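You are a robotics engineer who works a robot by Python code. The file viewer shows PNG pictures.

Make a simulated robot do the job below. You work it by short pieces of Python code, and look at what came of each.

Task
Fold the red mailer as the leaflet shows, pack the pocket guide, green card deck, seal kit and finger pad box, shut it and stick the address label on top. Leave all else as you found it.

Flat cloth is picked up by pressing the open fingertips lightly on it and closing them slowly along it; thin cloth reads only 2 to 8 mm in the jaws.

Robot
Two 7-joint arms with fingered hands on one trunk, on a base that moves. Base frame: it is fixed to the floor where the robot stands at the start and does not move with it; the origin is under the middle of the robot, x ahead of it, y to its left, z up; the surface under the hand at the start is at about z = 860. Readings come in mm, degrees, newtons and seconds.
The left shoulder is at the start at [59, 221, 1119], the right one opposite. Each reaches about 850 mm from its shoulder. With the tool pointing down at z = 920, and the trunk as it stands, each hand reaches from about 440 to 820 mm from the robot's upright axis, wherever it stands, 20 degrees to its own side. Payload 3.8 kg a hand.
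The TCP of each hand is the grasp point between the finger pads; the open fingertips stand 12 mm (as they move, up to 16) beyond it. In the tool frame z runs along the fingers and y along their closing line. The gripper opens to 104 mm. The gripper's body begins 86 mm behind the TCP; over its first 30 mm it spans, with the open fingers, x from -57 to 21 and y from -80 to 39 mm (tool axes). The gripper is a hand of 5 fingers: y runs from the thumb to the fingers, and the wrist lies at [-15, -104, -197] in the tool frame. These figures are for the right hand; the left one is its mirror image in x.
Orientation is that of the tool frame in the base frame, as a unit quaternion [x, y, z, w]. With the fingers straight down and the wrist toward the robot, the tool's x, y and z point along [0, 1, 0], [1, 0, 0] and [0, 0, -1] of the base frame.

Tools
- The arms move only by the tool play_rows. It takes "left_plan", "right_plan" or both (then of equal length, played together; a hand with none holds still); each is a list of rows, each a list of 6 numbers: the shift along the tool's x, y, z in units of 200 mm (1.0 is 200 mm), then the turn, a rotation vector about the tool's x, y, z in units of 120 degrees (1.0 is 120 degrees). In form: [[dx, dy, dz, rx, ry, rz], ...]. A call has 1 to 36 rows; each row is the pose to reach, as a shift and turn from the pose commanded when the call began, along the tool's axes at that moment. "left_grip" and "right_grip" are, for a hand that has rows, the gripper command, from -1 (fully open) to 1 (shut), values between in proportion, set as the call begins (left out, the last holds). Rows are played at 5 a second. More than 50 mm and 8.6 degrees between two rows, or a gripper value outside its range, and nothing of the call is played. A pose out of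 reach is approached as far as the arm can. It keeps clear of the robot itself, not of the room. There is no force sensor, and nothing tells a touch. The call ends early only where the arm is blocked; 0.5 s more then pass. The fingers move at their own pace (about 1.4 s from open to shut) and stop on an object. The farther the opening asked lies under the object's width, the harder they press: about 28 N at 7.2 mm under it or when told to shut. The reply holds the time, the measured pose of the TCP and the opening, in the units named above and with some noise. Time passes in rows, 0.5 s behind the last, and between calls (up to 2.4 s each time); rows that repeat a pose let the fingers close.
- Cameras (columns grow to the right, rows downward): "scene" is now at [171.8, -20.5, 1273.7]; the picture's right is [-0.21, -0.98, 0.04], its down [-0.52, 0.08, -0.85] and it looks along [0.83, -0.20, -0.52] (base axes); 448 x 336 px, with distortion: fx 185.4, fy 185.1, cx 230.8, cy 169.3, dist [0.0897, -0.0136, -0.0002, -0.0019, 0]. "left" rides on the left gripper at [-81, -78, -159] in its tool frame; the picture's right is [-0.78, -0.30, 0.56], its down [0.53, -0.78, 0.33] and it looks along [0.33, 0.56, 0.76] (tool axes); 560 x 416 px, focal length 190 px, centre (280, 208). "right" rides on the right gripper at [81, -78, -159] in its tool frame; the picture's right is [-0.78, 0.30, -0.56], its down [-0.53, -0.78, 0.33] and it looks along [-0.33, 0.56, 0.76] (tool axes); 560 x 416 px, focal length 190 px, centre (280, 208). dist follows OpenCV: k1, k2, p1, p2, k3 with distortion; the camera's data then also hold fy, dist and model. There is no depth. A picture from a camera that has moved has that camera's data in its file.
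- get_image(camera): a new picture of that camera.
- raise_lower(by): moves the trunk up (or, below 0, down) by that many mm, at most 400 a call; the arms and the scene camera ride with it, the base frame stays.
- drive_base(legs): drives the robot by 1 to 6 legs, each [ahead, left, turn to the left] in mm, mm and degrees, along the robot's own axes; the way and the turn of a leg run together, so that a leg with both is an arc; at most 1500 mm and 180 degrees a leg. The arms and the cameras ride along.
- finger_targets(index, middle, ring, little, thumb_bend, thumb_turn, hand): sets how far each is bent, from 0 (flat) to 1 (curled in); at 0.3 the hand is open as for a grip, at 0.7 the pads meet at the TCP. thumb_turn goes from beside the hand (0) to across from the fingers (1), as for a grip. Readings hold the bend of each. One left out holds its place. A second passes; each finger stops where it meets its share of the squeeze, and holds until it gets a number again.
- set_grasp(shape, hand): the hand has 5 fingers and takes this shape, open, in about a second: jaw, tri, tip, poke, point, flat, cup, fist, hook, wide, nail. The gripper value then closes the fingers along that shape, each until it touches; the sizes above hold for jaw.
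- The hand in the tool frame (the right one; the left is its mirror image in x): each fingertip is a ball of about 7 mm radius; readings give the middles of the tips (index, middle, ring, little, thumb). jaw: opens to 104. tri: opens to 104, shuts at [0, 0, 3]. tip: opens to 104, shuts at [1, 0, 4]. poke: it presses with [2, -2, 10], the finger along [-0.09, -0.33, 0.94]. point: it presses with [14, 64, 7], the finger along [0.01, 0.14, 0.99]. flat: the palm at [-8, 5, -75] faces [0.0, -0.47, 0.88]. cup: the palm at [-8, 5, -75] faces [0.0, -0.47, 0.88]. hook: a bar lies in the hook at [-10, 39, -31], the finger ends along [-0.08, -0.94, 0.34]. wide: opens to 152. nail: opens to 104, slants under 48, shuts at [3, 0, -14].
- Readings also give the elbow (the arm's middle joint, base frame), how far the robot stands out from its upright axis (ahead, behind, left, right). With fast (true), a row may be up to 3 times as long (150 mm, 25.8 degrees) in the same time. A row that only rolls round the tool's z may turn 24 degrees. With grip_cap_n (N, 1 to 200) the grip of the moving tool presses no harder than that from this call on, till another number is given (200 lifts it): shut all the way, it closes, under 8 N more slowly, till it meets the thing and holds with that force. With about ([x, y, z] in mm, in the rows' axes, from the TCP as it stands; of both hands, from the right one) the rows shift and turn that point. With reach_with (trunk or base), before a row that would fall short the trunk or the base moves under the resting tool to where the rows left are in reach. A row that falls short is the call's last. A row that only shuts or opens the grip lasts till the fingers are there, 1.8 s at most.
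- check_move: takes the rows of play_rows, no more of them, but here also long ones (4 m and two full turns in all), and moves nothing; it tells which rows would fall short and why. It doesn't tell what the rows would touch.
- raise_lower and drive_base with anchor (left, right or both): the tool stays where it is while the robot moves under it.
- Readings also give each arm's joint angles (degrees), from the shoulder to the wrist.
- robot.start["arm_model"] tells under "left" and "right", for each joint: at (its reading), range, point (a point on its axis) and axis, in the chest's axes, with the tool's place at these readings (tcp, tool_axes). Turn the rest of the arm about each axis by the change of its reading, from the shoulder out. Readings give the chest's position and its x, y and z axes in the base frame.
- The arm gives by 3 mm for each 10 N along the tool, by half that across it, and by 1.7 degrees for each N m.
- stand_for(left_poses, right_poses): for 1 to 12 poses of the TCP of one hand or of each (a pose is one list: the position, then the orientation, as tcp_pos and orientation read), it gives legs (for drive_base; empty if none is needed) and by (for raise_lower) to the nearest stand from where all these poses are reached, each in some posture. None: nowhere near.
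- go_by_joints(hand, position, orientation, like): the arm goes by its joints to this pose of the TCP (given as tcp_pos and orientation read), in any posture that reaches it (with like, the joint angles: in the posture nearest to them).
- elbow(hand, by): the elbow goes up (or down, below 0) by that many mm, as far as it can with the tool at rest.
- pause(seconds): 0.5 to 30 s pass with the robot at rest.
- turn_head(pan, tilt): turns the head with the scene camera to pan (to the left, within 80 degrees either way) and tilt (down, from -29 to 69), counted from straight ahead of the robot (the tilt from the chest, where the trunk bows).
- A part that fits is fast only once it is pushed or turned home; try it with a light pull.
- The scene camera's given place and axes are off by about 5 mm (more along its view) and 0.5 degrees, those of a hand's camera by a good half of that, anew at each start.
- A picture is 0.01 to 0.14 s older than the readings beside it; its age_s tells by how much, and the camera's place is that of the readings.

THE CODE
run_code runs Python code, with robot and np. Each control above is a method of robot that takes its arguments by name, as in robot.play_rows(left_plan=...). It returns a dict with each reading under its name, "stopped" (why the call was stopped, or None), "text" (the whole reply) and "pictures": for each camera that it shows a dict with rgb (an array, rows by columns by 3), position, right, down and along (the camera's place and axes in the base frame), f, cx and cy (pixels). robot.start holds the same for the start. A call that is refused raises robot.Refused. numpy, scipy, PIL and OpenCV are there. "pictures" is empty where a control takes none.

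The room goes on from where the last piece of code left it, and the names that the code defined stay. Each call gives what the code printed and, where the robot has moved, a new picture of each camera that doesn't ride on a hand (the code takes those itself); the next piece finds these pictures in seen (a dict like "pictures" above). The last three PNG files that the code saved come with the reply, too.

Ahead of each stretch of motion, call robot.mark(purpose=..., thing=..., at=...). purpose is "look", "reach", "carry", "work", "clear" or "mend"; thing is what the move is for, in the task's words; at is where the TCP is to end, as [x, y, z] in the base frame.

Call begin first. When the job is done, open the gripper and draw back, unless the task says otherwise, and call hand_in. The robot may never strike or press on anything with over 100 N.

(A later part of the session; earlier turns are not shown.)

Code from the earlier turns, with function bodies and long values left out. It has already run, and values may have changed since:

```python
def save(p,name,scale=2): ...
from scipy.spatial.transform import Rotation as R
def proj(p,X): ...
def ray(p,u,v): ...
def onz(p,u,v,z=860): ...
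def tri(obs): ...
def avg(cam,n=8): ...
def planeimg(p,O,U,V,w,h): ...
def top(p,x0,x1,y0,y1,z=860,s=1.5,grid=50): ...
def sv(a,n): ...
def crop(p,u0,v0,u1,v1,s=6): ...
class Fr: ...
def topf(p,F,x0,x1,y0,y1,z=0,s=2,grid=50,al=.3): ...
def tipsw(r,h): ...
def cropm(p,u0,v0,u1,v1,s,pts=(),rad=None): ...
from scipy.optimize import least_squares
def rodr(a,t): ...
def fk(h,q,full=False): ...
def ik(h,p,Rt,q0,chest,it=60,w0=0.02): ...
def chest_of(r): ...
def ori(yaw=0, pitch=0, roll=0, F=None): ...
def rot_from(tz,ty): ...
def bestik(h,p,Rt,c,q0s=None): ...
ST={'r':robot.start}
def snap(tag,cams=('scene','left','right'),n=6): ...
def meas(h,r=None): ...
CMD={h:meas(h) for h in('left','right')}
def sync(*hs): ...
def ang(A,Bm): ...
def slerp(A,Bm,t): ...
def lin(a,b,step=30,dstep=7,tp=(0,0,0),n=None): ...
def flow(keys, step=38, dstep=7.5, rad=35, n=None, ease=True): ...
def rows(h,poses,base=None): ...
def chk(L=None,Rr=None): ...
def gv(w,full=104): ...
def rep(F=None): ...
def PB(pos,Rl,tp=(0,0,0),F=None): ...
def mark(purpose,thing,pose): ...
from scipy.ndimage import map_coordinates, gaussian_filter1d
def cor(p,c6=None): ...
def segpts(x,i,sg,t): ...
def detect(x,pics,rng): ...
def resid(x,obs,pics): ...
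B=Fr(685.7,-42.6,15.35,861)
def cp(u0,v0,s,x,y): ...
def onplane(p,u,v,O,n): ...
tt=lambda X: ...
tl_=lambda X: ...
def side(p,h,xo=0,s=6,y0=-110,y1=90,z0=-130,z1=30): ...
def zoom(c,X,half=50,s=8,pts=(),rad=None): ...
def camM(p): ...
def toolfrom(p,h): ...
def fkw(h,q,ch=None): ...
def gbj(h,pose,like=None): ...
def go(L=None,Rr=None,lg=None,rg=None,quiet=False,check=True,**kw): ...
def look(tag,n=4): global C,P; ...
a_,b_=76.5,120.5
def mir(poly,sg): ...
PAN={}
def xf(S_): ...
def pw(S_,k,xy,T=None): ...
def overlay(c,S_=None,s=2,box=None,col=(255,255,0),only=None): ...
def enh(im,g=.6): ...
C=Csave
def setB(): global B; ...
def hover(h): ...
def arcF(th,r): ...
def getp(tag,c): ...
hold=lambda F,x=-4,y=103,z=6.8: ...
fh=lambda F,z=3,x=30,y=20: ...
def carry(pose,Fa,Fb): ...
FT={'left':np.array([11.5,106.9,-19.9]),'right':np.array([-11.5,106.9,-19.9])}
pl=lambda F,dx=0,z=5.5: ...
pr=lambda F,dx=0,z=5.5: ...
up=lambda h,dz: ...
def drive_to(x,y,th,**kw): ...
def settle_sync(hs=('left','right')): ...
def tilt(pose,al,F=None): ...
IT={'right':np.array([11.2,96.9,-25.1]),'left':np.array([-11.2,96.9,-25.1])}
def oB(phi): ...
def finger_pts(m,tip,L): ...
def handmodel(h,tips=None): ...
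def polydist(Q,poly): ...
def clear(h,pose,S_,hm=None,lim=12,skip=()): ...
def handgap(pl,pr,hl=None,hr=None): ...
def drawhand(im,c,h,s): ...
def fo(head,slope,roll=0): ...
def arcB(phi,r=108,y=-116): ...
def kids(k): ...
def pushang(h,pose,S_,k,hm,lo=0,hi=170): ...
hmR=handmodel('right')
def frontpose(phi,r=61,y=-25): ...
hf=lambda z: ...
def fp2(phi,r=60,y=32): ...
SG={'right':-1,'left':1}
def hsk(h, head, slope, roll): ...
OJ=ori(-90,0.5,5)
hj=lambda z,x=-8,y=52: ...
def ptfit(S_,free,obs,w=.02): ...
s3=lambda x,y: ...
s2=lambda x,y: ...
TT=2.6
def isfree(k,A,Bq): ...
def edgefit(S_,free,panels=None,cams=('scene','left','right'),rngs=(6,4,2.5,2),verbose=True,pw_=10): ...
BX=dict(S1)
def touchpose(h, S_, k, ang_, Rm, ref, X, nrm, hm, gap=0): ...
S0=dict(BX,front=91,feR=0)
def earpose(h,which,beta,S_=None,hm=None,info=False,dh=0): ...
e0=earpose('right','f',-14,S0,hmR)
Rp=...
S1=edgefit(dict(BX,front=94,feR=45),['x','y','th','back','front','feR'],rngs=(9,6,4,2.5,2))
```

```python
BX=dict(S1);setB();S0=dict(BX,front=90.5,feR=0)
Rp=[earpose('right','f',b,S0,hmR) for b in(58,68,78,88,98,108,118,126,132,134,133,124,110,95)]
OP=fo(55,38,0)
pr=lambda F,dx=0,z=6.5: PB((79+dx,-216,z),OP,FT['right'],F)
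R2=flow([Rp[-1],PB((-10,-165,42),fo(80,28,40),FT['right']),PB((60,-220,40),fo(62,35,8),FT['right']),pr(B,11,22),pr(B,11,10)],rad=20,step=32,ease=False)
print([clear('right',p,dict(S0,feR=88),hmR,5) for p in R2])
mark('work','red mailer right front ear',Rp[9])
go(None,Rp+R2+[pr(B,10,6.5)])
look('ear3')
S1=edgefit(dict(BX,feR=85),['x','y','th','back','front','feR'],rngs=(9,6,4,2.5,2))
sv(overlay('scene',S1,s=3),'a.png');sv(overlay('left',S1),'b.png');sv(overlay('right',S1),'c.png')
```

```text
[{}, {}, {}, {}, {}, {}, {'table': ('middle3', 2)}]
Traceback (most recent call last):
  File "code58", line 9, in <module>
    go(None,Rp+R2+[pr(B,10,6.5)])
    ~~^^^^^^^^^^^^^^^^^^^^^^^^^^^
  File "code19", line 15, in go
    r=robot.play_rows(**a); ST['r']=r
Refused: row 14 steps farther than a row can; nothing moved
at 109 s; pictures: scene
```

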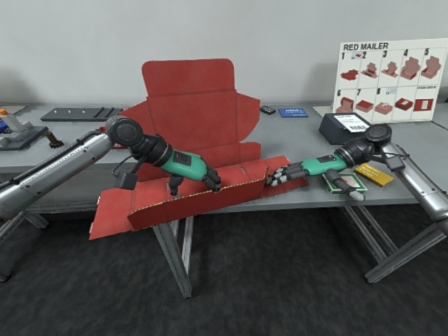

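```python
_go=go
def go(L=None,Rr=None,**kw):
    n=max(len(L or []),len(Rr or [])); out={'left':[],'right':[]}
    ps={h:(list(p)+[p[-1]]*(n-len(p))) for h,p in(('left',L),('right',Rr)) if p}
    prev={h:CMD[h] for h in ps}
    for i in range(n):
        m=max(int(np.ceil(max(np.linalg.norm(ps[h][i][0]-prev[h][0])/48,ang(prev[h][1],ps[h][i][1])/8.4,1e-6))) for h in ps)
        for h in ps: out[h]+=lin(prev[h],ps[h][i],n=m); prev[h]=ps[h][i]
    return _go(out['left'] or None,out['right'] or None,**kw)
Rp=[earpose('right','f',b,S0,hmR) for b in(58,68,78,88,98,108,118,126,132,134,133,124,113,103,94)]
R2=flow([Rp[-1],PB((-10,-165,42),fo(80,28,40),FT['right']),PB((60,-220,40),fo(62,35,8),FT['right']),pr(B,11,22),pr(B,11,10)],rad=20,step=32,ease=False)
go(None,Rp+R2+[pr(B,10,6.5)])
look('ear3')
S1=edgefit(dict(BX,feR=85),['x','y','th','back','front','feR'],rngs=(9,6,4,2.5,2))
sv(overlay('scene',S1,s=3),'a.png');sv(overlay('left',S1),'b.png');sv(overlay('right',S1),'c.png')
```

```text
left tcp [-23.9  46.   13.7] err [ 0.4 -0.2  6.2] ang 0.5 w 79.0 q [ 63  38 -52 101  83 -74 -40] el [-171.  425.  128.]
    tips [[-38.1, -0.2, 10.6], [-23.2, -3.3, 11.0], [-8.0, -7.9, 16.0], [7.3, -11.9, 34.4], [-12.2, 93.3, 10.6]] bend [0.39, 0.39, 0.37, 0.39, 0.4, 0.99]
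right tcp [  16.5 -293.8  -22.1] err [-2.5  2.2 -3.1] ang 0.2 w 168.3 q [ 64  38 -36  60  87 -81 -64] el [-355. -325.  138.]
    tips [[61.1, -209.0, 8.5], [85.6, -214.9, 3.9], [98.2, -234.7, 7.2], [103.9, -264.5, 18.5], [-101.2, -275.2, 64.9]] bend [0.0, 0.0, 0.0, 0.0, 0.0, 0.01]
t 114.2 stopped None chest [16.3, 103.6, 1125.9]
fit {'x': 532.5, 'y': 83.3, 'th': 9.8, 'back': 78.7, 'front': 85.8, 'feR': 77.5} n 382 med 0.24 {'front': 71, 'back': 1, 'feR': 18}
at 114 s; pictures: scene, a.png, b.png, c.png
```

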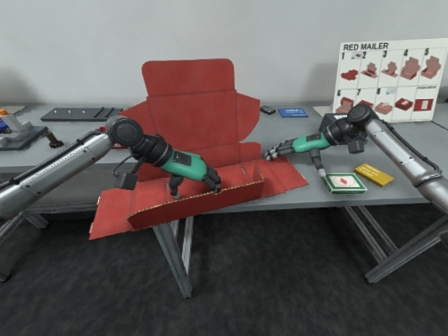

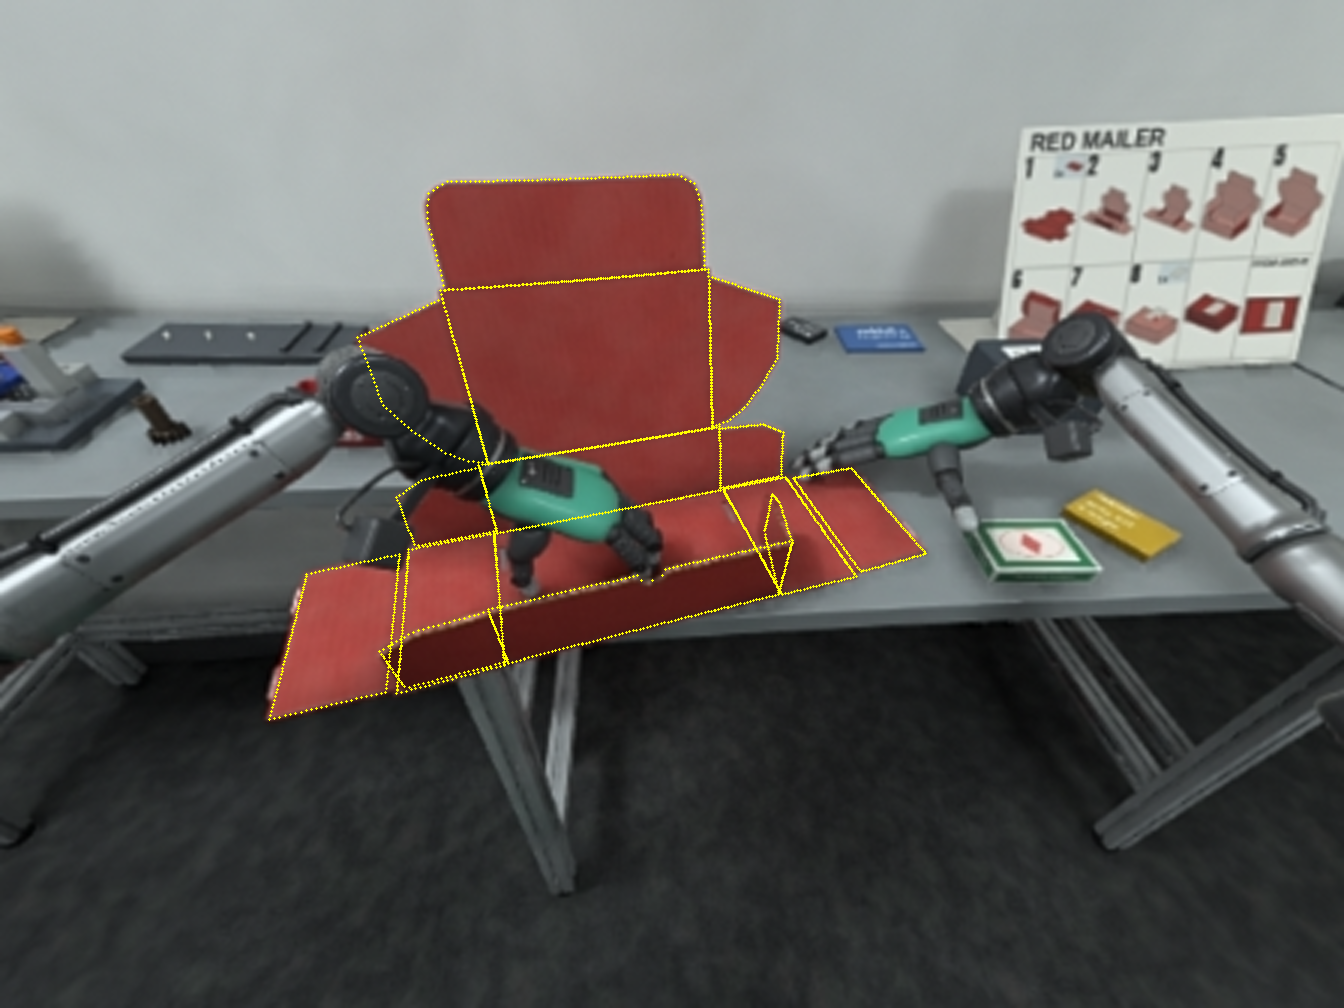

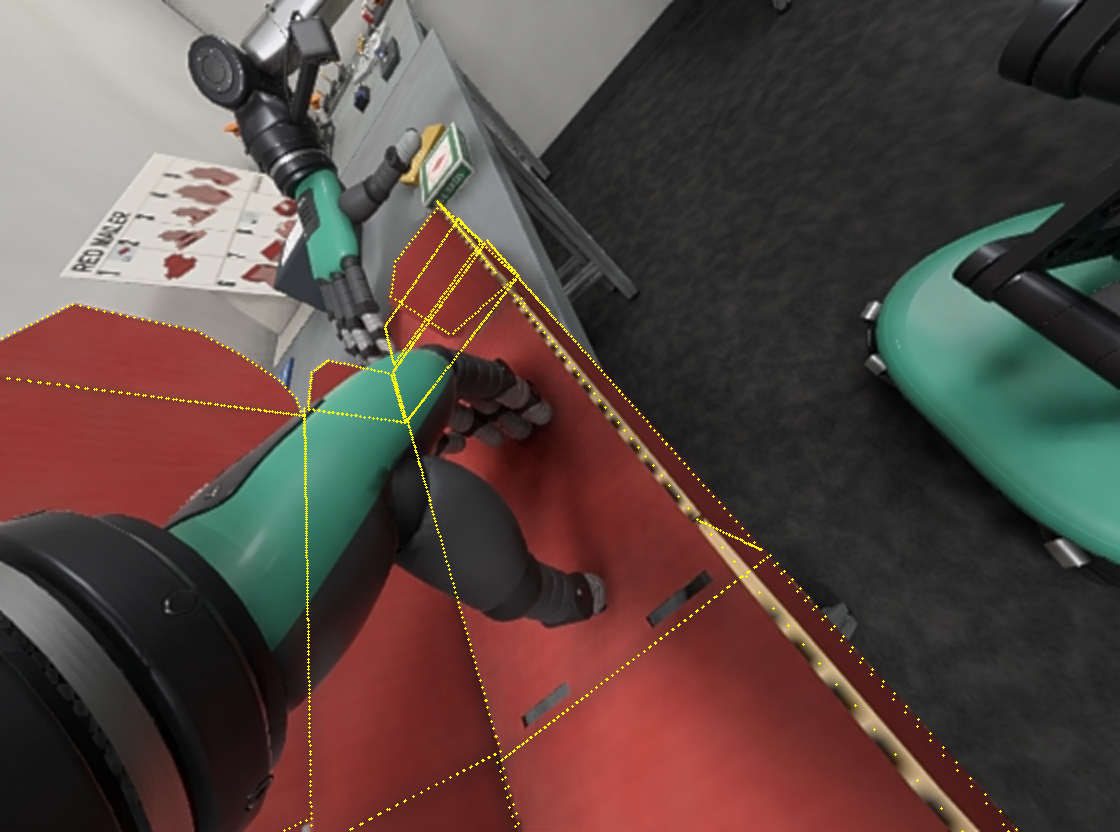

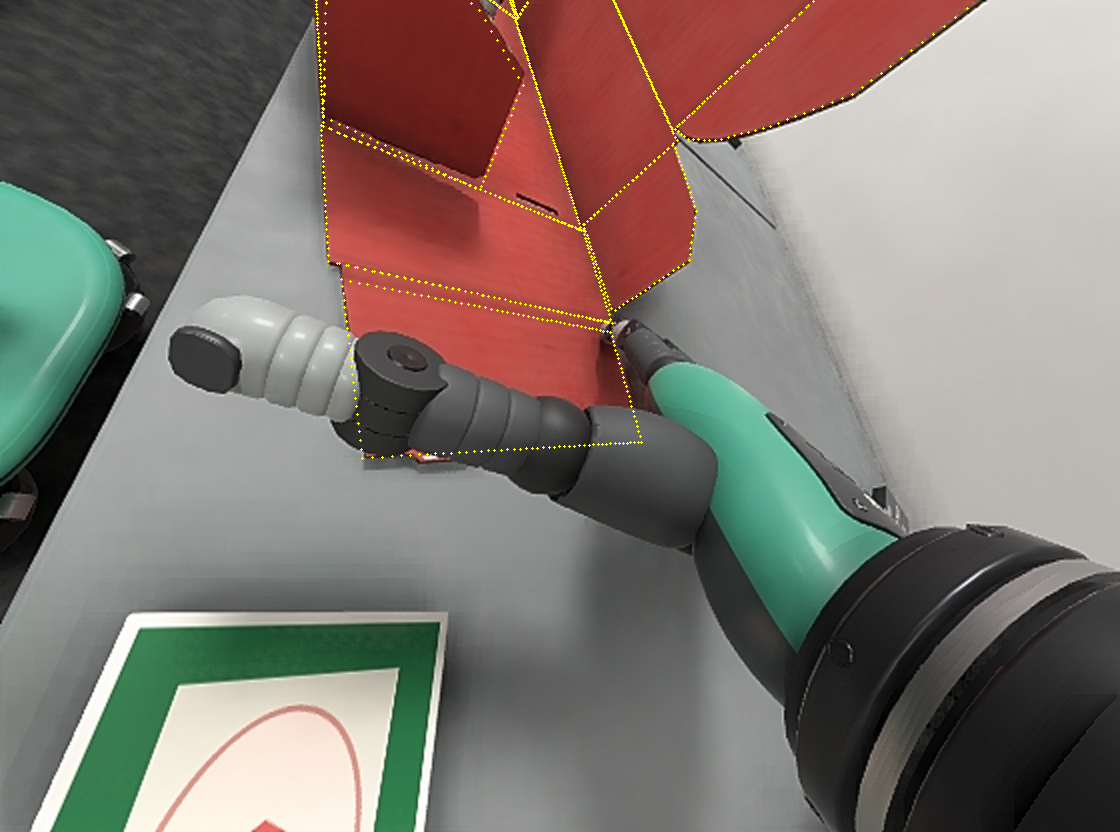

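```python
BX=dict(S1);setB()
def rotF(F,piv,d):
    c=F.w([*piv,0]); o=c+R.from_euler('z',d,degrees=True).apply(F.o-c); return Fr(o[0],o[1],F.deg+d)
n=11; v=np.ones(n);v[0]=v[-1]=.4;v[1]=v[-2]=.8; fs=np.cumsum(v)/v.sum()
Fs=[rotF(B,(-15,65),-14.8*f) for f in fs];print(Fs[-1].o,Fs[-1].deg)
Rp=[pr(B,5,7.5),pr(B,1,7.5)]+[pr(F,1,7.5) for F in Fs]
Lp=[up('left',2),up('left',4)]
mark('mend','red mailer',Rp[-1])
go(Lp,Rp)
look('sq')
S1=edgefit(dict(BX,x=Fs[-1].o[0],y=Fs[-1].o[1],th=Fs[-1].deg),['x','y','th','back','front','feR'],rngs=(9,6,4,2.5,2))
sv(overlay('scene',S1,s=3),'a.png');sv(overlay('right',S1),'c.png')
```

```text
[515.9  78.8 860. ] -5.026419806084217
left tcp [-25.7  46.4  13.1] err [-1.4  0.6  1.6] ang 0.3 w 79.5 q [ 64  38 -52 101  84 -74 -40] el [-172.  424.  128.]
    tips [[-39.7, 0.2, 10.0], [-24.8, -2.9, 10.4], [-9.6, -7.5, 15.3], [5.8, -11.5, 33.6], [-14.6, 94.7, 10.2]] bend [0.38, 0.39, 0.37, 0.39, 0.4, 0.99]
right tcp [ -83.8 -289.1  -16.1] err [-0.7  1.3  1.9] ang 0.4 w 168.3 q [ 37  62 -25  99  89 -66 -38] el [-487. -382.  139.]
    tips [[-18.8, -218.7, 14.6], [4.4, -229.3, 10.4], [10.4, -253.1, 13.3], [8.2, -283.3, 24.6], [-192.8, -240.7, 70.8]] bend [0.0, 0.0, 0.0, 0.0, 0.0, 0.01]
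t 117.5 stopped None chest [17.5, 105.1, 1124.7]
fit {'x': 518.7, 'y': 81.8, 'th': -4.8, 'back': 76.3, 'front': 85.8, 'feR': 77.2} n 98 med 0.71 {'front': 9, 'back': 0, 'feR': 7}
at 117 s; pictures: scene, a.png, c.png
```

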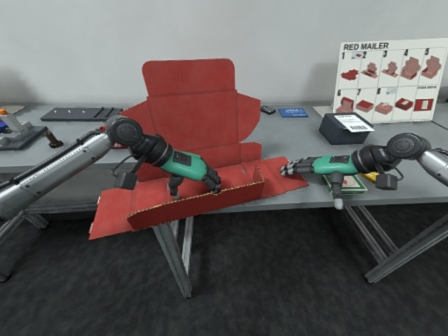

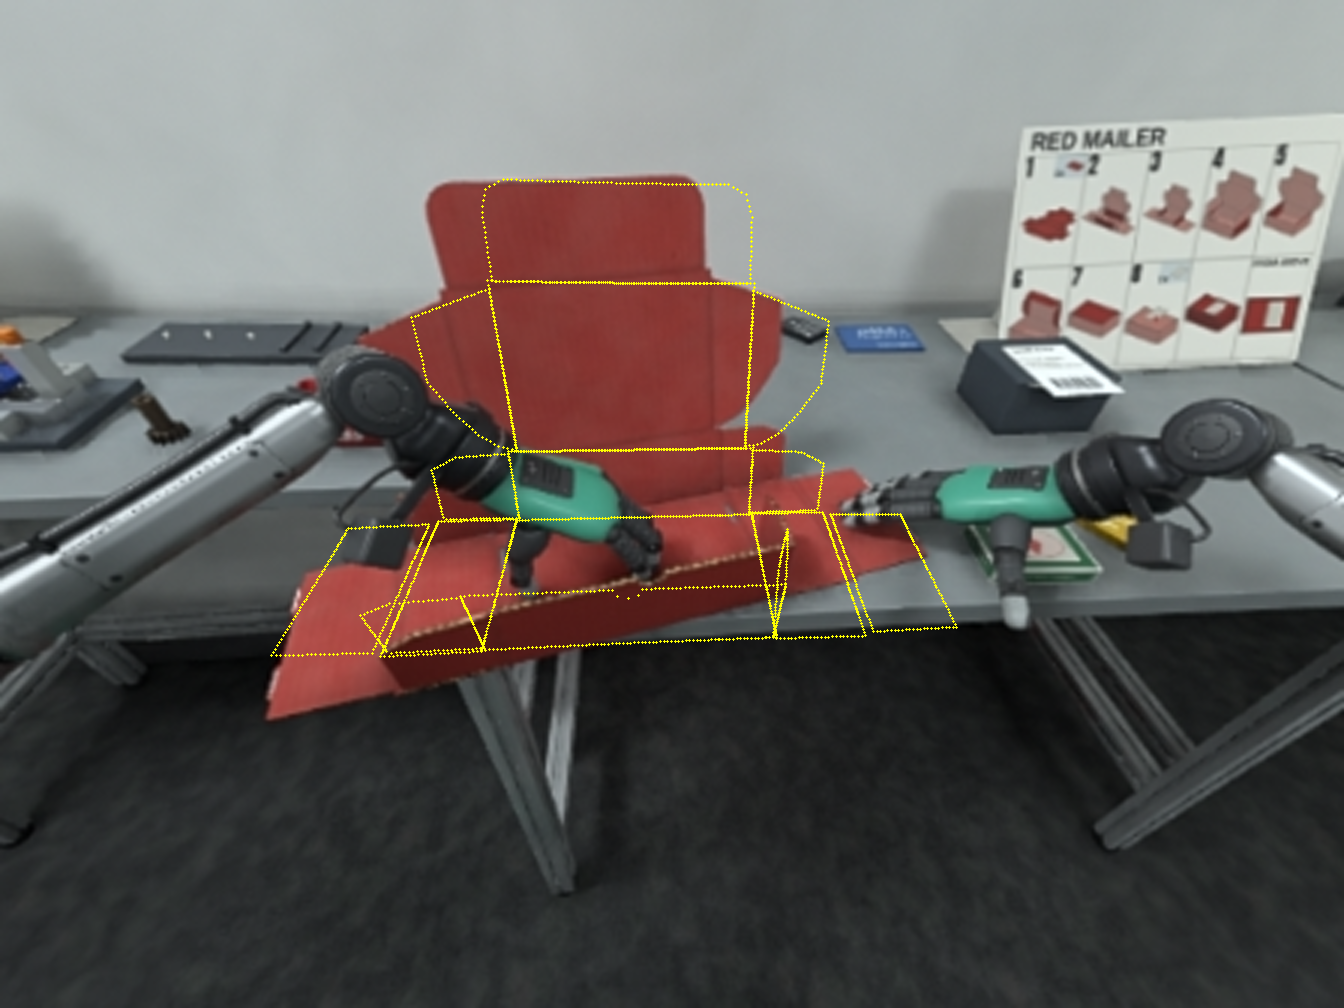

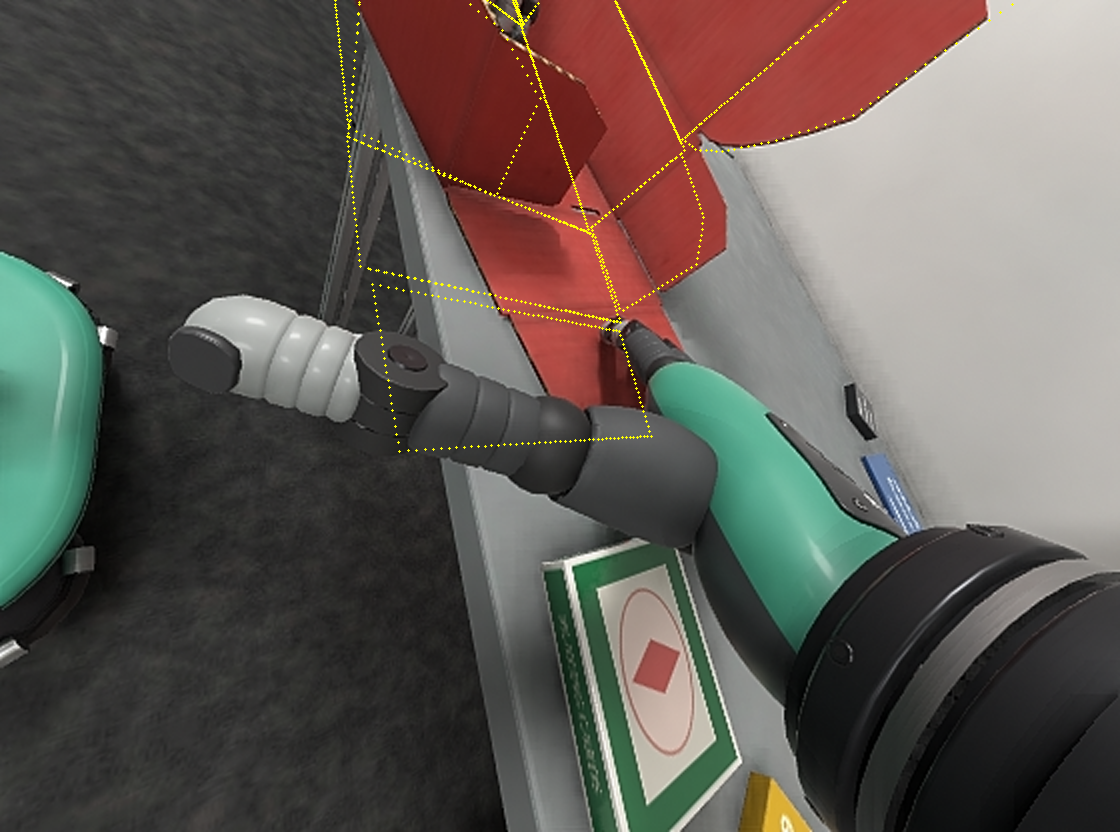

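```python
BX=edgefit(BX,['x','y','th','back','front','feR']);setB()
print(B.l(pw(BX,'feR',PAN['feR'][3])))
OQ=fo(72,27,28)
pq=lambda F,dx=0,dy=0: PB((28+dx,-118+dy,24),OQ,FT['right'],F)
for dx in(6,2,0,-2): print(dx,clear('right',pq(B,dx),BX,hmR,12))
thumbL=np.array(ST['r']['left_fingertips'][4]); Xth=CMD['left'][0]+CMD['left'][1]@thumbL; piv=B.l(Xth)[:2];print(piv)
OL_=R.from_rotvec(np.radians(-3)*B.d([1,0,0])).as_matrix()@CMD['left'][1]
Lpiv=(Xth-OL_@thumbL,OL_); print(B.l(Lpiv[0]+np.array(ST['r']['left_fingertips'])@OL_.T))
```

```text
fit {'x': 531.4, 'y': 82.8, 'th': 9.5, 'back': 78.7, 'front': 85.5, 'feR': 86.9} n 393 med 0.28 {'front': 75, 'back': 2, 'feR': 18}
[[ -76.7 -117.5    4.1]
 [  -7.6 -121.2   10.1]
 [  -5.  -121.4   12.9]
 [  -9.1 -121.4   63.7]
 [ -33.8 -120.1   74.7]
 [ -82.4 -117.5   74.1]]
6 {'feR': ('index3', 9), 'soR': ('little3', 6), 'table': ('little3', 8)}
2 {'feR': ('index3', 5), 'soR': ('little3', 6), 'table': ('little3', 8)}
0 {'feR': ('index3', 3), 'soR': ('little3', 6), 'table': ('little3', 8)}
-2 {'feR': ('index3', 1), 'soR': ('little3', 6), 'table': ('little3', 8)}
[-12.5  94.4]
[[-37.1  -0.2  13.4]
 [-22.2  -3.2  13.9]
 [ -7.   -7.4  18.9]
 [  8.5 -10.3  37.4]
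 [-12.5  94.4   8.5]]
at 117 s; pictures: none, as the robot has not moved
```

```python
pq=lambda F,dx=0,dy=0: PB((30+dx,-103+dy,24),OQ,FT['right'],F)
for dx in(6,2,0,-2,-4): print(dx,clear('right',pq(B,dx),BX,hmR,12))
sv(overlay('right'),'b.png')
Rp=flow([CMD['right'],PB((10,-205,26),fo(55,33,12),FT['right']),pq(B,-8,-45),pq(B,5,-5),pq(B,4,0)],step=25,rad=12)
print([clear('right',p,BX,hmR,5) for p in Rp])
Fs=[rotF(B,piv,-13.7*f) for f in fs];print(Fs[-1].o,Fs[-1].deg)
R2=[pq(B,0)]+[pq(F,-3) for F in Fs]
mark('mend','red mailer',R2[-1])
go(lin(CMD['left'],Lpiv,n=3),Rp+R2)
look('sq2')
S1=edgefit(dict(BX,x=Fs[-1].o[0],y=Fs[-1].o[1],th=Fs[-1].deg),['x','y','th','back','front','feR'],rngs=(9,6,4,2.5,2))
sv(overlay('scene',S1,s=3),'a.png');sv(overlay('right',S1),'c.png')
```

```text
6 {'base': ('ring3', 9), 'feR': ('index2', 7), 'soR': ('little3', 6), 'table': ('little3', 8)}
2 {'base': ('ring3', 9), 'feR': ('index2', 3), 'soR': ('little3', 6), 'table': ('little3', 8)}
0 {'base': ('ring3', 9), 'feR': ('index2', 2), 'soR': ('little3', 6), 'table': ('little3', 8)}
-2 {'base': ('ring3', 9), 'feR': ('index2', 0), 'soR': ('little3', 6), 'table': ('little3', 8)}
-4 {'base': ('ring3', 9), 'feR': ('index2', -2), 'soR': ('little3', 6), 'table': ('little3', 8)}
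[{'siR': ('middle3', 2), 'table': ('middle3', 4)}, {}, {}, {}, {}, {}, {}, {}]
[509.1  78.8 860. ] -4.213035120669296
left tcp [-26.4  46.8  16.9] err [-3.   0.5  2.9] ang 0.5 w 84.8 q [ 62  39 -50 102  85 -73 -41] el [-181.  429.  124.]
    tips [[-42.2, -0.2, 15.5], [-24.4, -4.3, 16.6], [-10.1, -6.9, 21.5], [3.8, -8.6, 38.9], [-15.5, 95.4, 11.4]] bend [0.38, 0.38, 0.37, 0.39, 0.37, 0.99]
right tcp [-113.5 -158.5   -8. ] err [-1.7  0.1 -0.5] ang 0.4 w 168.6 q [ 34  54 -25 103 102 -68 -26] el [-477. -363.  105.]
    tips [[-44.3, -101.6, 35.7], [-23.9, -107.4, 23.5], [-15.7, -129.2, 16.3], [-15.4, -161.5, 14.9], [-203.9, -157.0, 108.6]] bend [0.0, 0.0, 0.0, 0.0, 0.0, 0.01]
t 122.1 stopped None chest [17.8, 104.6, 1125.2]
fit {'x': 506.5, 'y': 77.9, 'th': -3.2, 'back': 76.7, 'front': 83.5, 'feR': 88.3} n 399 med 0.33 {'front': 81, 'back': 8, 'feR': 25}
at 122 s; pictures: scene, b.png, a.png, c.png
```

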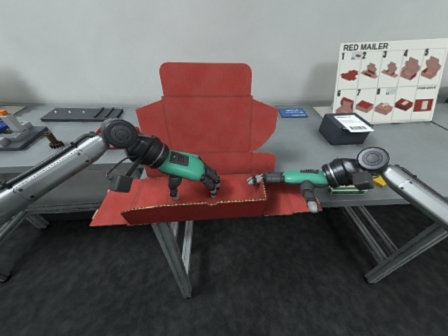

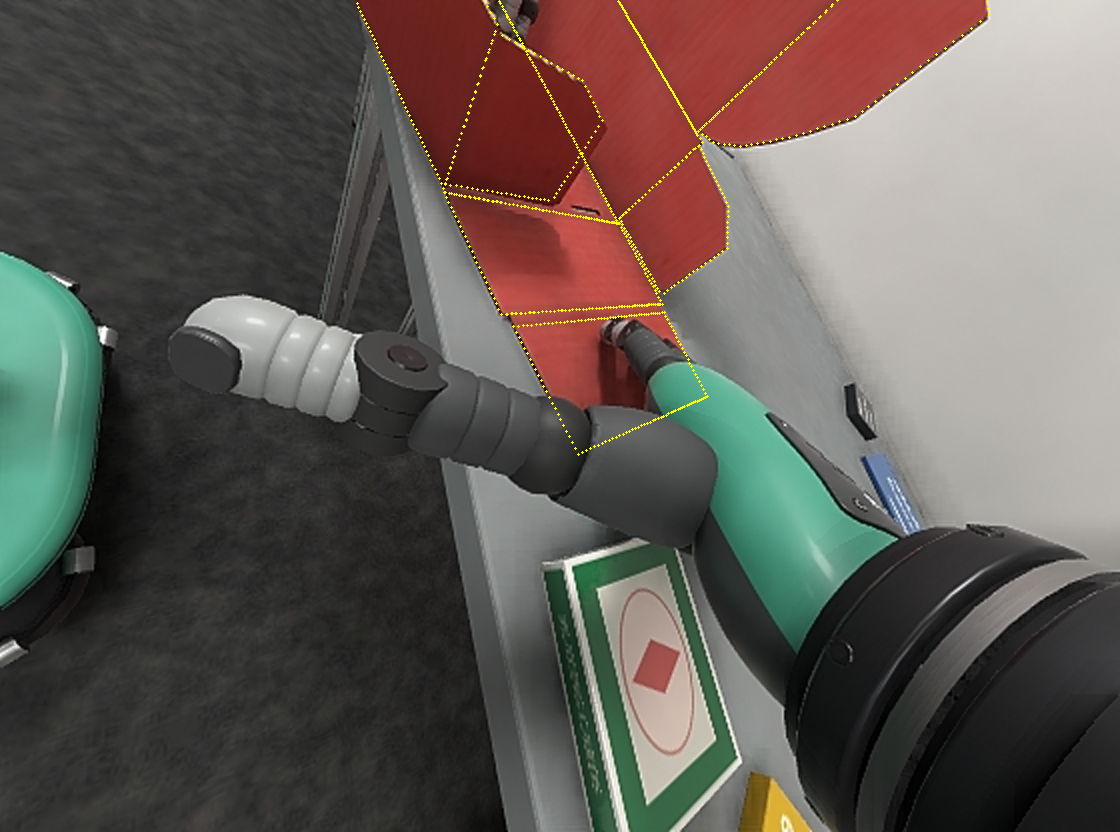

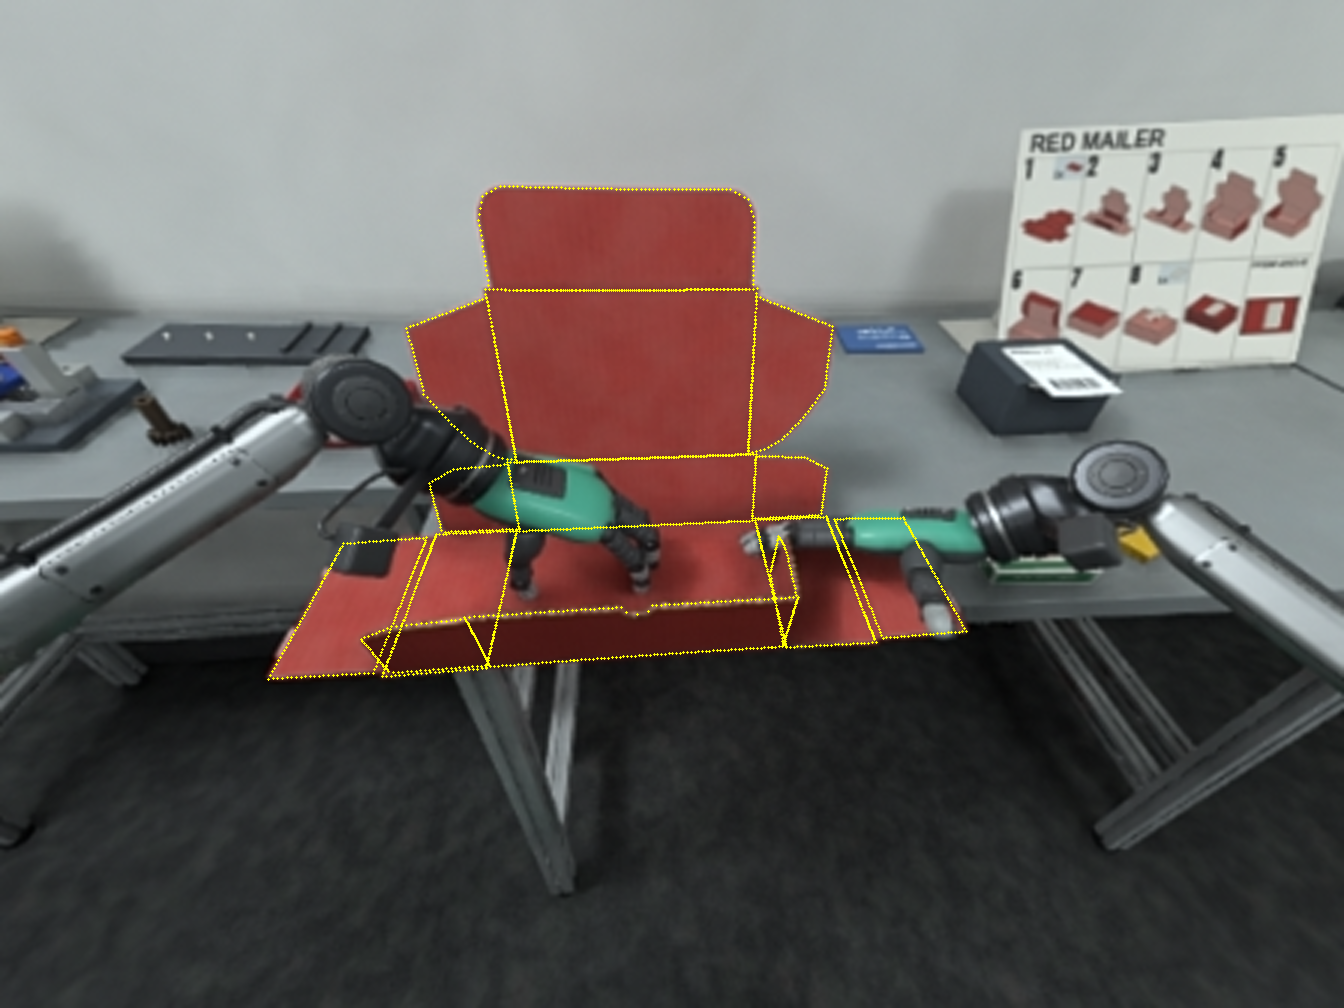

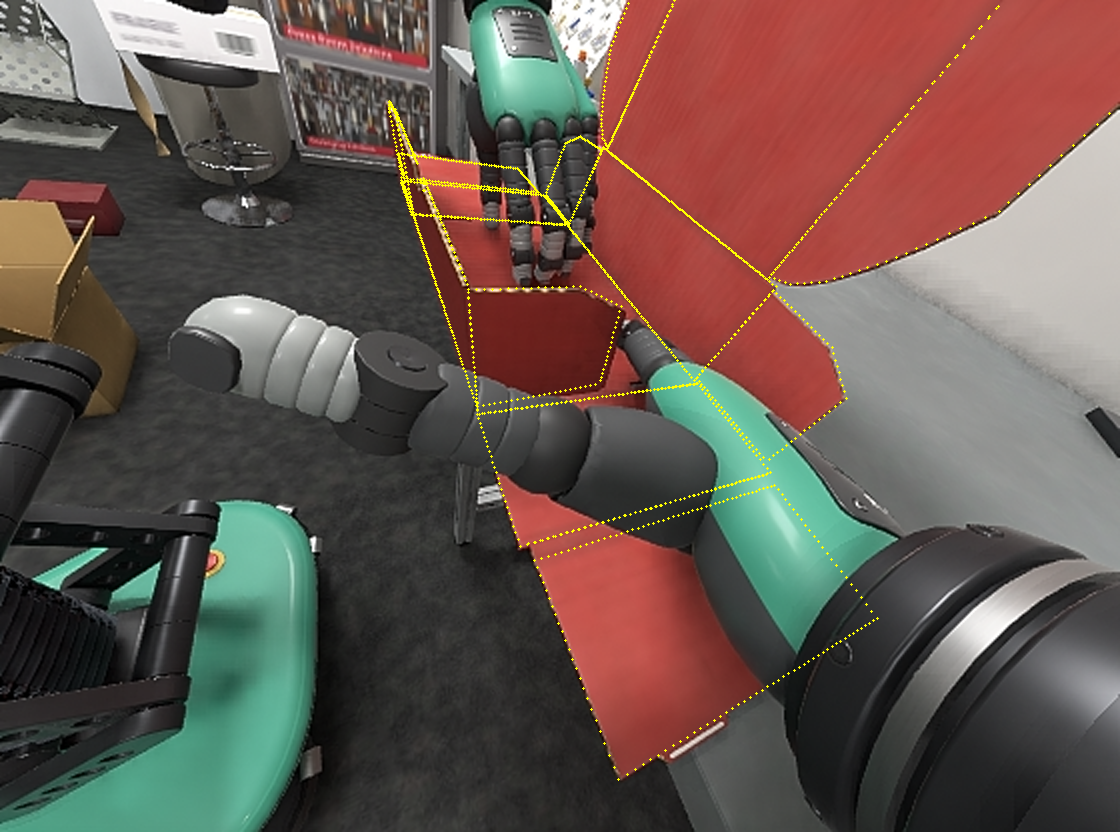

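```python
BX=dict(S1);setB();S0=dict(BX,beR=0)
print(B.l(tipsw(ST['r'],'left')),B.l(CMD['left'][0]))
Lh=PB((-6,49,7.5),OJ)
Lp=lin(CMD['left'],Lh,n=4)
e0=earpose('right','b',-13,S0,hmR)
Rp=flow([CMD['right'],pq(B,6,-10),PB((30,-200,28),fo(80,27,20),FT['right']),PB((115,-222,28),fo(88,26,15),FT['right']),e0],step=32,rad=16)
print([clear('right',p,BX,hmR,5) for p in Rp])
R2=[earpose('right','b',b,S0,hmR) for b in(-5,5,16,28,40,52,64,76,88,100,112,122,130,133,132,122,108,94)]
R2+=[(R2[-1][0]+B.d([0,-14,0]),R2[-1][1])]
mark('work','red mailer right back ear',R2[13])
go(Lp,Rp+R2[:6])
look('ear4')
S1=edgefit(dict(BX,beR=50,back=82),['x','y','th','back','front','beR'],rngs=(9,6,4,2.5,2))
sv(overlay('scene',S1,s=3),'a.png');sv(overlay('right',S1),'c.png')
```

```text
[[-16.5  -3.2  15.5]
 [  1.7  -3.3  16.6]
 [ 16.3  -2.7  21.5]
 [ 30.2  -1.3  38.9]
 [-11.3  95.9  11.4]] [-8.3 46.3 14. ]
[{}, {}, {}, {}, {}, {}, {}, {}, {}, {}, {}]
Traceback (most recent call last):
  File "code63", line 12, in <module>
    go(Lp,Rp+R2[:6])
    ~~^^^^^^^^^^^^^^
  File "code59", line 10, in go
    return _go(out['left'] or None,out['right'] or None,**kw)
  File "code19", line 8, in go
    if 'every row is in reach' not in t: raise RuntimeError('not played: '+t)
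                                         ^^^^^^^^^^^^^^^^^^^^^^^^^^^^^^^^^^^^
RuntimeError: not played: right hand would fall short: row 9, 10, 11 (row 9: the arm is stretched; short by 9.0 mm and 0.0 degrees; another posture of the arm reaches the last pose; with reach_with the robot looks for a place from which the rows are in reach)
left fingertips at the last pose, as now bent (base frame): [[494.0, 79.0, 864.0], [512.0, 78.0, 866.0], [527.0, 76.0, 871.0], [540.0, 76.0, 888.0], [506.0, 176.0, 865.0]]
right fingertips at the last pose, as now bent (base frame): [[541.0, -87.0, 911.0], [560.0, -85.0, 895.0], [573.0, -102.0, 885.0], [583.0, -132.0, 879.0], [425.0, -197.0, 1002.0]]
at 122 s; pictures: scene
```

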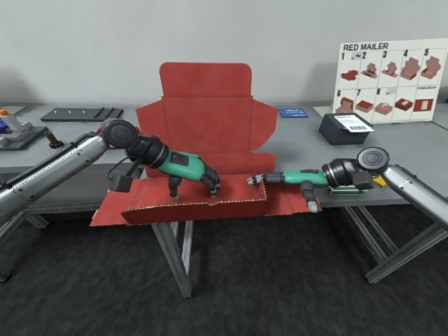

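```python
def bear(h,b,hm,S_): return earpose(h,'b',b,S_,hm,dh=np.interp(b,[0,55],[-15,0]))
e0=bear('right',-7,hmR,S0);print(B.l(e0[0]+e0[1]@FT['right']))
Rp=flow([CMD['right'],pq(B,6,-10),PB((25,-200,28),fo(75,27,20),FT['right']),PB((112,-222,26),fo(75,26,15),FT['right']),e0],step=32,rad=14)
print([clear('right',p,BX,hmR,5) for p in Rp])
R2=[bear('right',b,hmR,S0) for b in(0,7,17,28,40,52,64,76,88,100,112,122,130,133,132,122,108,94)]
R2+=[(R2[-1][0]+B.d([0,-14,0]),R2[-1][1])]
go(Lp,Rp+R2[:6])
look('ear4')
S1=edgefit(dict(BX,beR=50,back=82),['x','y','th','back','front','beR'],rngs=(9,6,4,2.5,2))
sv(overlay('scene',S1,s=3),'a.png');sv(overlay('right',S1),'c.png')
```

```text
[ 133.2 -167.4   23.1]
[{}, {}, {}, {}, {}, {}, {}, {}, {}, {}]
left tcp [-6.4 48.5 14.1] err [-0.4 -0.5  6.6] ang 0.2 w 82.5 q [ 63  38 -52 100  84 -75 -42] el [-238.  379.  128.]
    tips [[-10.6, -0.9, 10.3], [4.8, -1.2, 11.6], [20.3, -1.0, 16.4], [34.4, -0.6, 33.7], [-4.9, 100.0, 11.1]] bend [0.38, 0.38, 0.37, 0.39, 0.39, 0.99]
right tcp [  -6.5 -241.3   12.6] err [-0.9 -1.1  0.8] ang 0.5 w 169.1 q [ 54  44 -30  70 107 -95 -38] el [-284. -414.  115.]
    tips [[45.0, -164.2, 49.9], [62.5, -161.5, 34.8], [76.7, -178.3, 24.2], [88.4, -208.0, 19.3], [-68.0, -278.6, 141.5]] bend [0.0, 0.0, 0.0, 0.0, 0.0, 0.01]
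t 125.7 stopped None chest [16.1, 105.3, 1125.5]
fit {'x': 506.1, 'y': 79.2, 'th': -3.5, 'back': 78.7, 'front': 82.0, 'beR': 47.8} n 364 med 0.36 {'front': 60, 'back': 8, 'beR': 35}
at 126 s; pictures: scene, a.png, c.png
```

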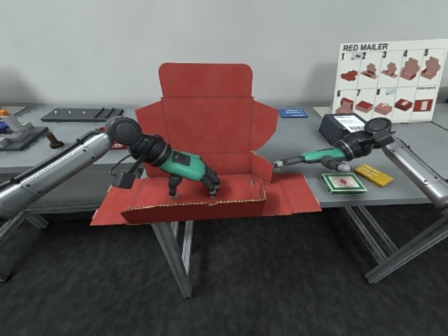

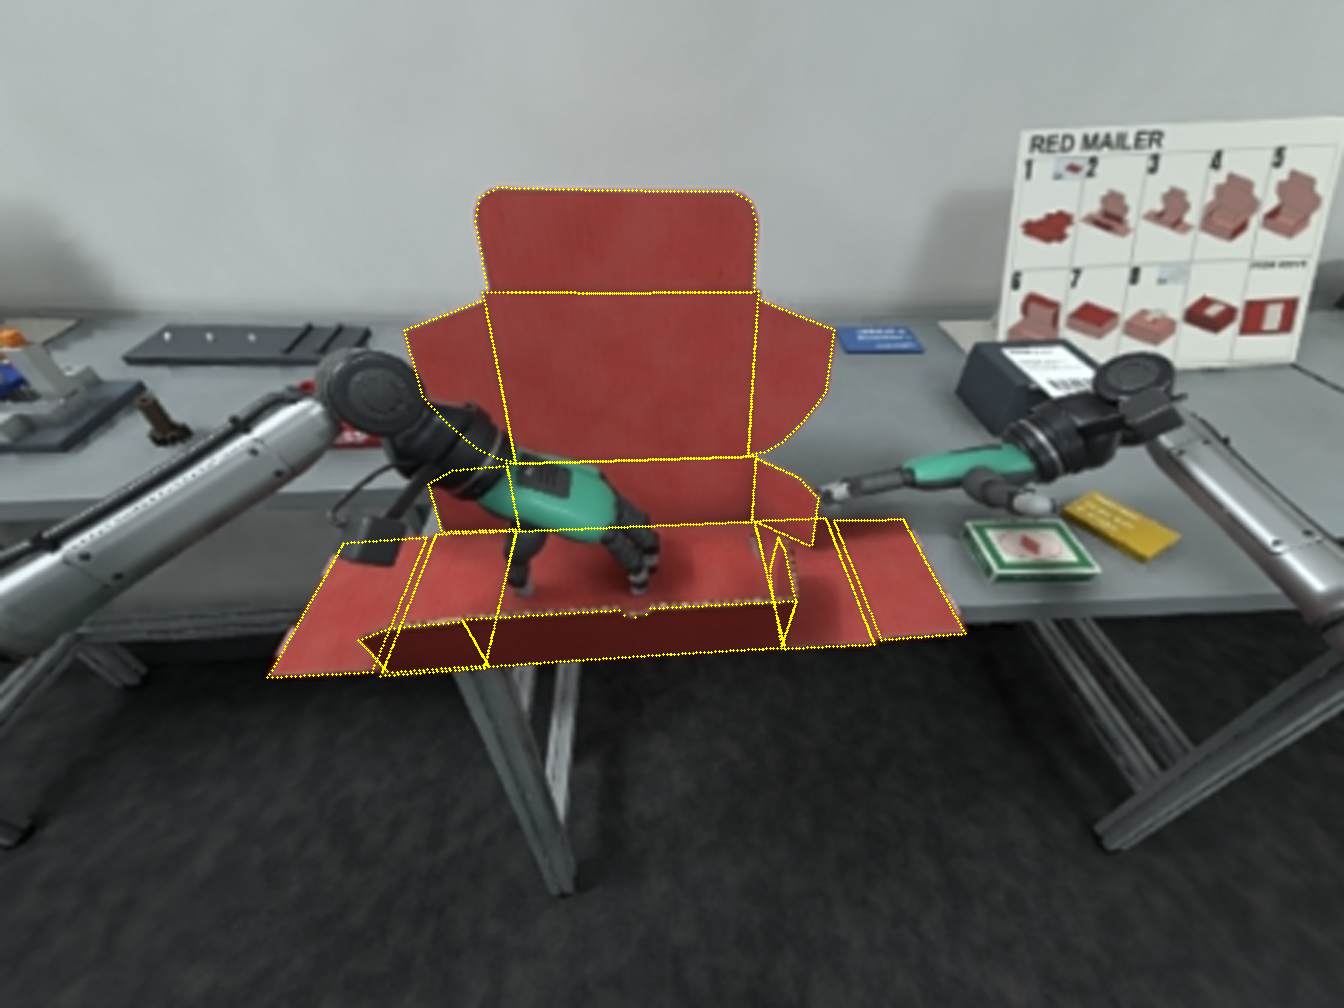

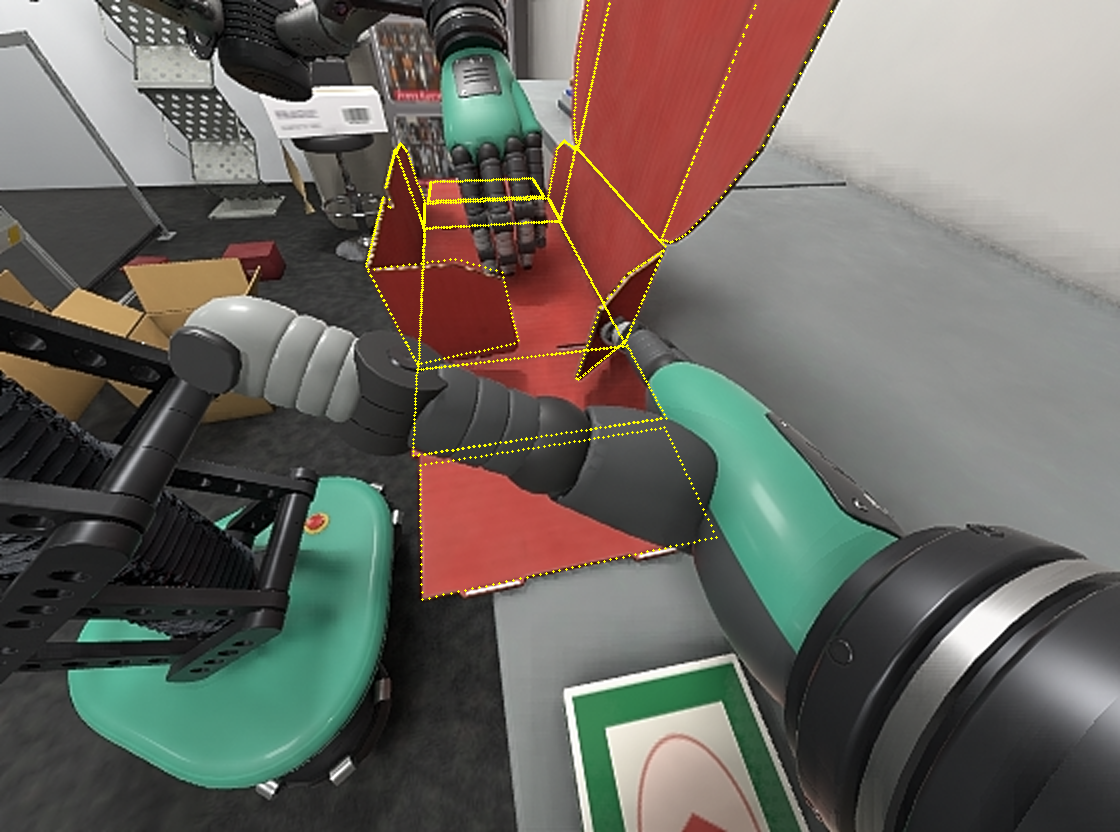

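```python
BX=dict(S1);setB();S0=dict(BX,beR=0,back=78)
R2=[bear('right',b,hmR,S0) for b in(64,76,88,100,112,122,130,134,133,122,108,94)]
go(None,R2+[(R2[-1][0]+B.d([0,-14,0]),R2[-1][1])],quiet=True)
look('ear5')
BX=edgefit(dict(BX,beR=86,back=77),['x','y','th','back','front','beR','feR']);setB()
sv(overlay('right'),'c.png')
OJR=ori(90,0.5,-5)
Lp=flow([CMD['left'],up('left',25),PB((-6,60,85),OJ),PB((-30,240,95),ori(-80,8,0))],step=32,rad=20)
Rp=flow([CMD['right'],(CMD['right'][0]+B.d([-5,-15,55]),CMD['right'][1]),PB((-6,-85,105),OJR)],rad=30)
n=max(len(Lp),len(Rp)); hmL=handmodel('left')
print([clear('right',p,BX,hmR,5) for p in Rp]);print([clear('left',p,BX,hmL,5) for p in Lp[2:]])
print([handgap(Lp[min(i,len(Lp)-1)],Rp[min(i,len(Rp)-1)],hmL,hmR)[2] for i in range(n)])
```

```text
fit {'x': 507.4, 'y': 78.8, 'th': -3.5, 'back': 76.7, 'front': 83.6, 'beR': 86.9, 'feR': 85.8} n 353 med 0.28 {'front': 47, 'back': 12, 'feR': 24, 'beR': 45}
[{}, {}, {}, {}, {}, {}, {}, {}, {}, {}, {}, {}, {}]
[{}, {}, {}, {}, {}, {}, {}, {}]
[114, 122, 113, 121, 134, 148, 161, 175, 185, 183, 169, 157, 151]
at 129 s; pictures: scene, c.png
```

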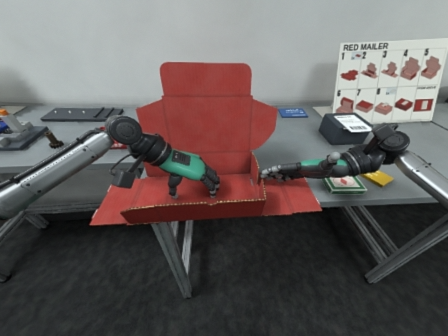

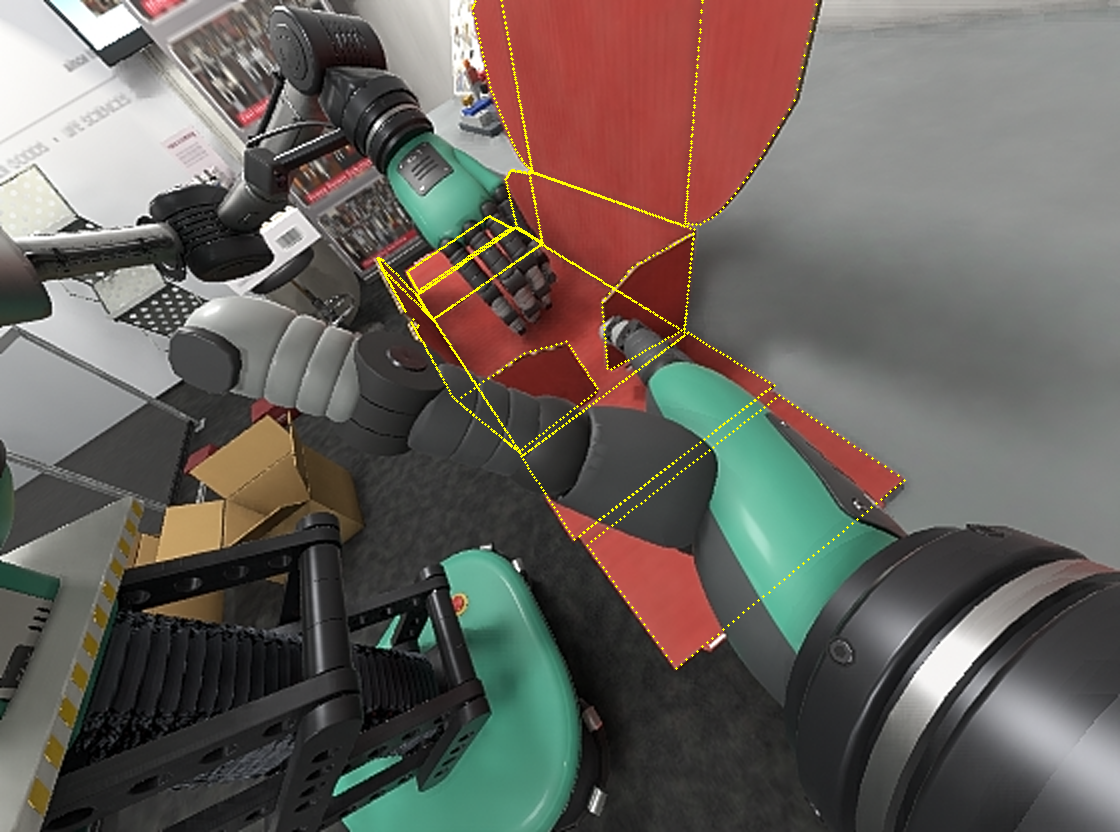

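```python
mark('reach','red mailer base',PB((-6,-49,8),OJR))
go(Lp,Rp,quiet=True)
ST['r']=robot.set_grasp(shape='jaw',hand='right')
ST['r']=robot.finger_targets(hand='left',index=0,middle=0,ring=0,little=0,thumb_bend=0,thumb_turn=0)
print(ST['r']['left_fingertips'],ST['r']['right_fingertips'])
look('swap1')
BX=edgefit(BX,['x','y','th','back','front','beR','feR']);setB()
print(ST['r']['left_fingertips'])
sv(overlay('scene',s=3),'a.png')
```

```text
[[-10.9, 90.6, -17.9], [10.7, 97.0, -12.3], [32.4, 94.2, -22.6], [52.7, 75.3, -34.6], [-56.6, -77.4, -21.5]] [[5.8, 58.6, 3.3], [-11.5, 58.6, 4.7], [-27.7, 59.1, 0.8], [-42.9, 56.6, -19.0], [0.0, -60.0, 1.9]]
fit {'x': 505.5, 'y': 78.2, 'th': -3.6, 'back': 76.2, 'front': 81.9, 'beR': 86.9, 'feR': 83.9} n 491 med 0.45 {'front': 74, 'back': 12, 'feR': 34, 'beR': 16}
[[-10.9, 90.6, -17.9], [10.7, 97.0, -12.3], [32.4, 94.2, -22.6], [52.7, 75.3, -34.6], [-56.6, -77.4, -21.5]]
at 137 s; pictures: scene, a.png
```

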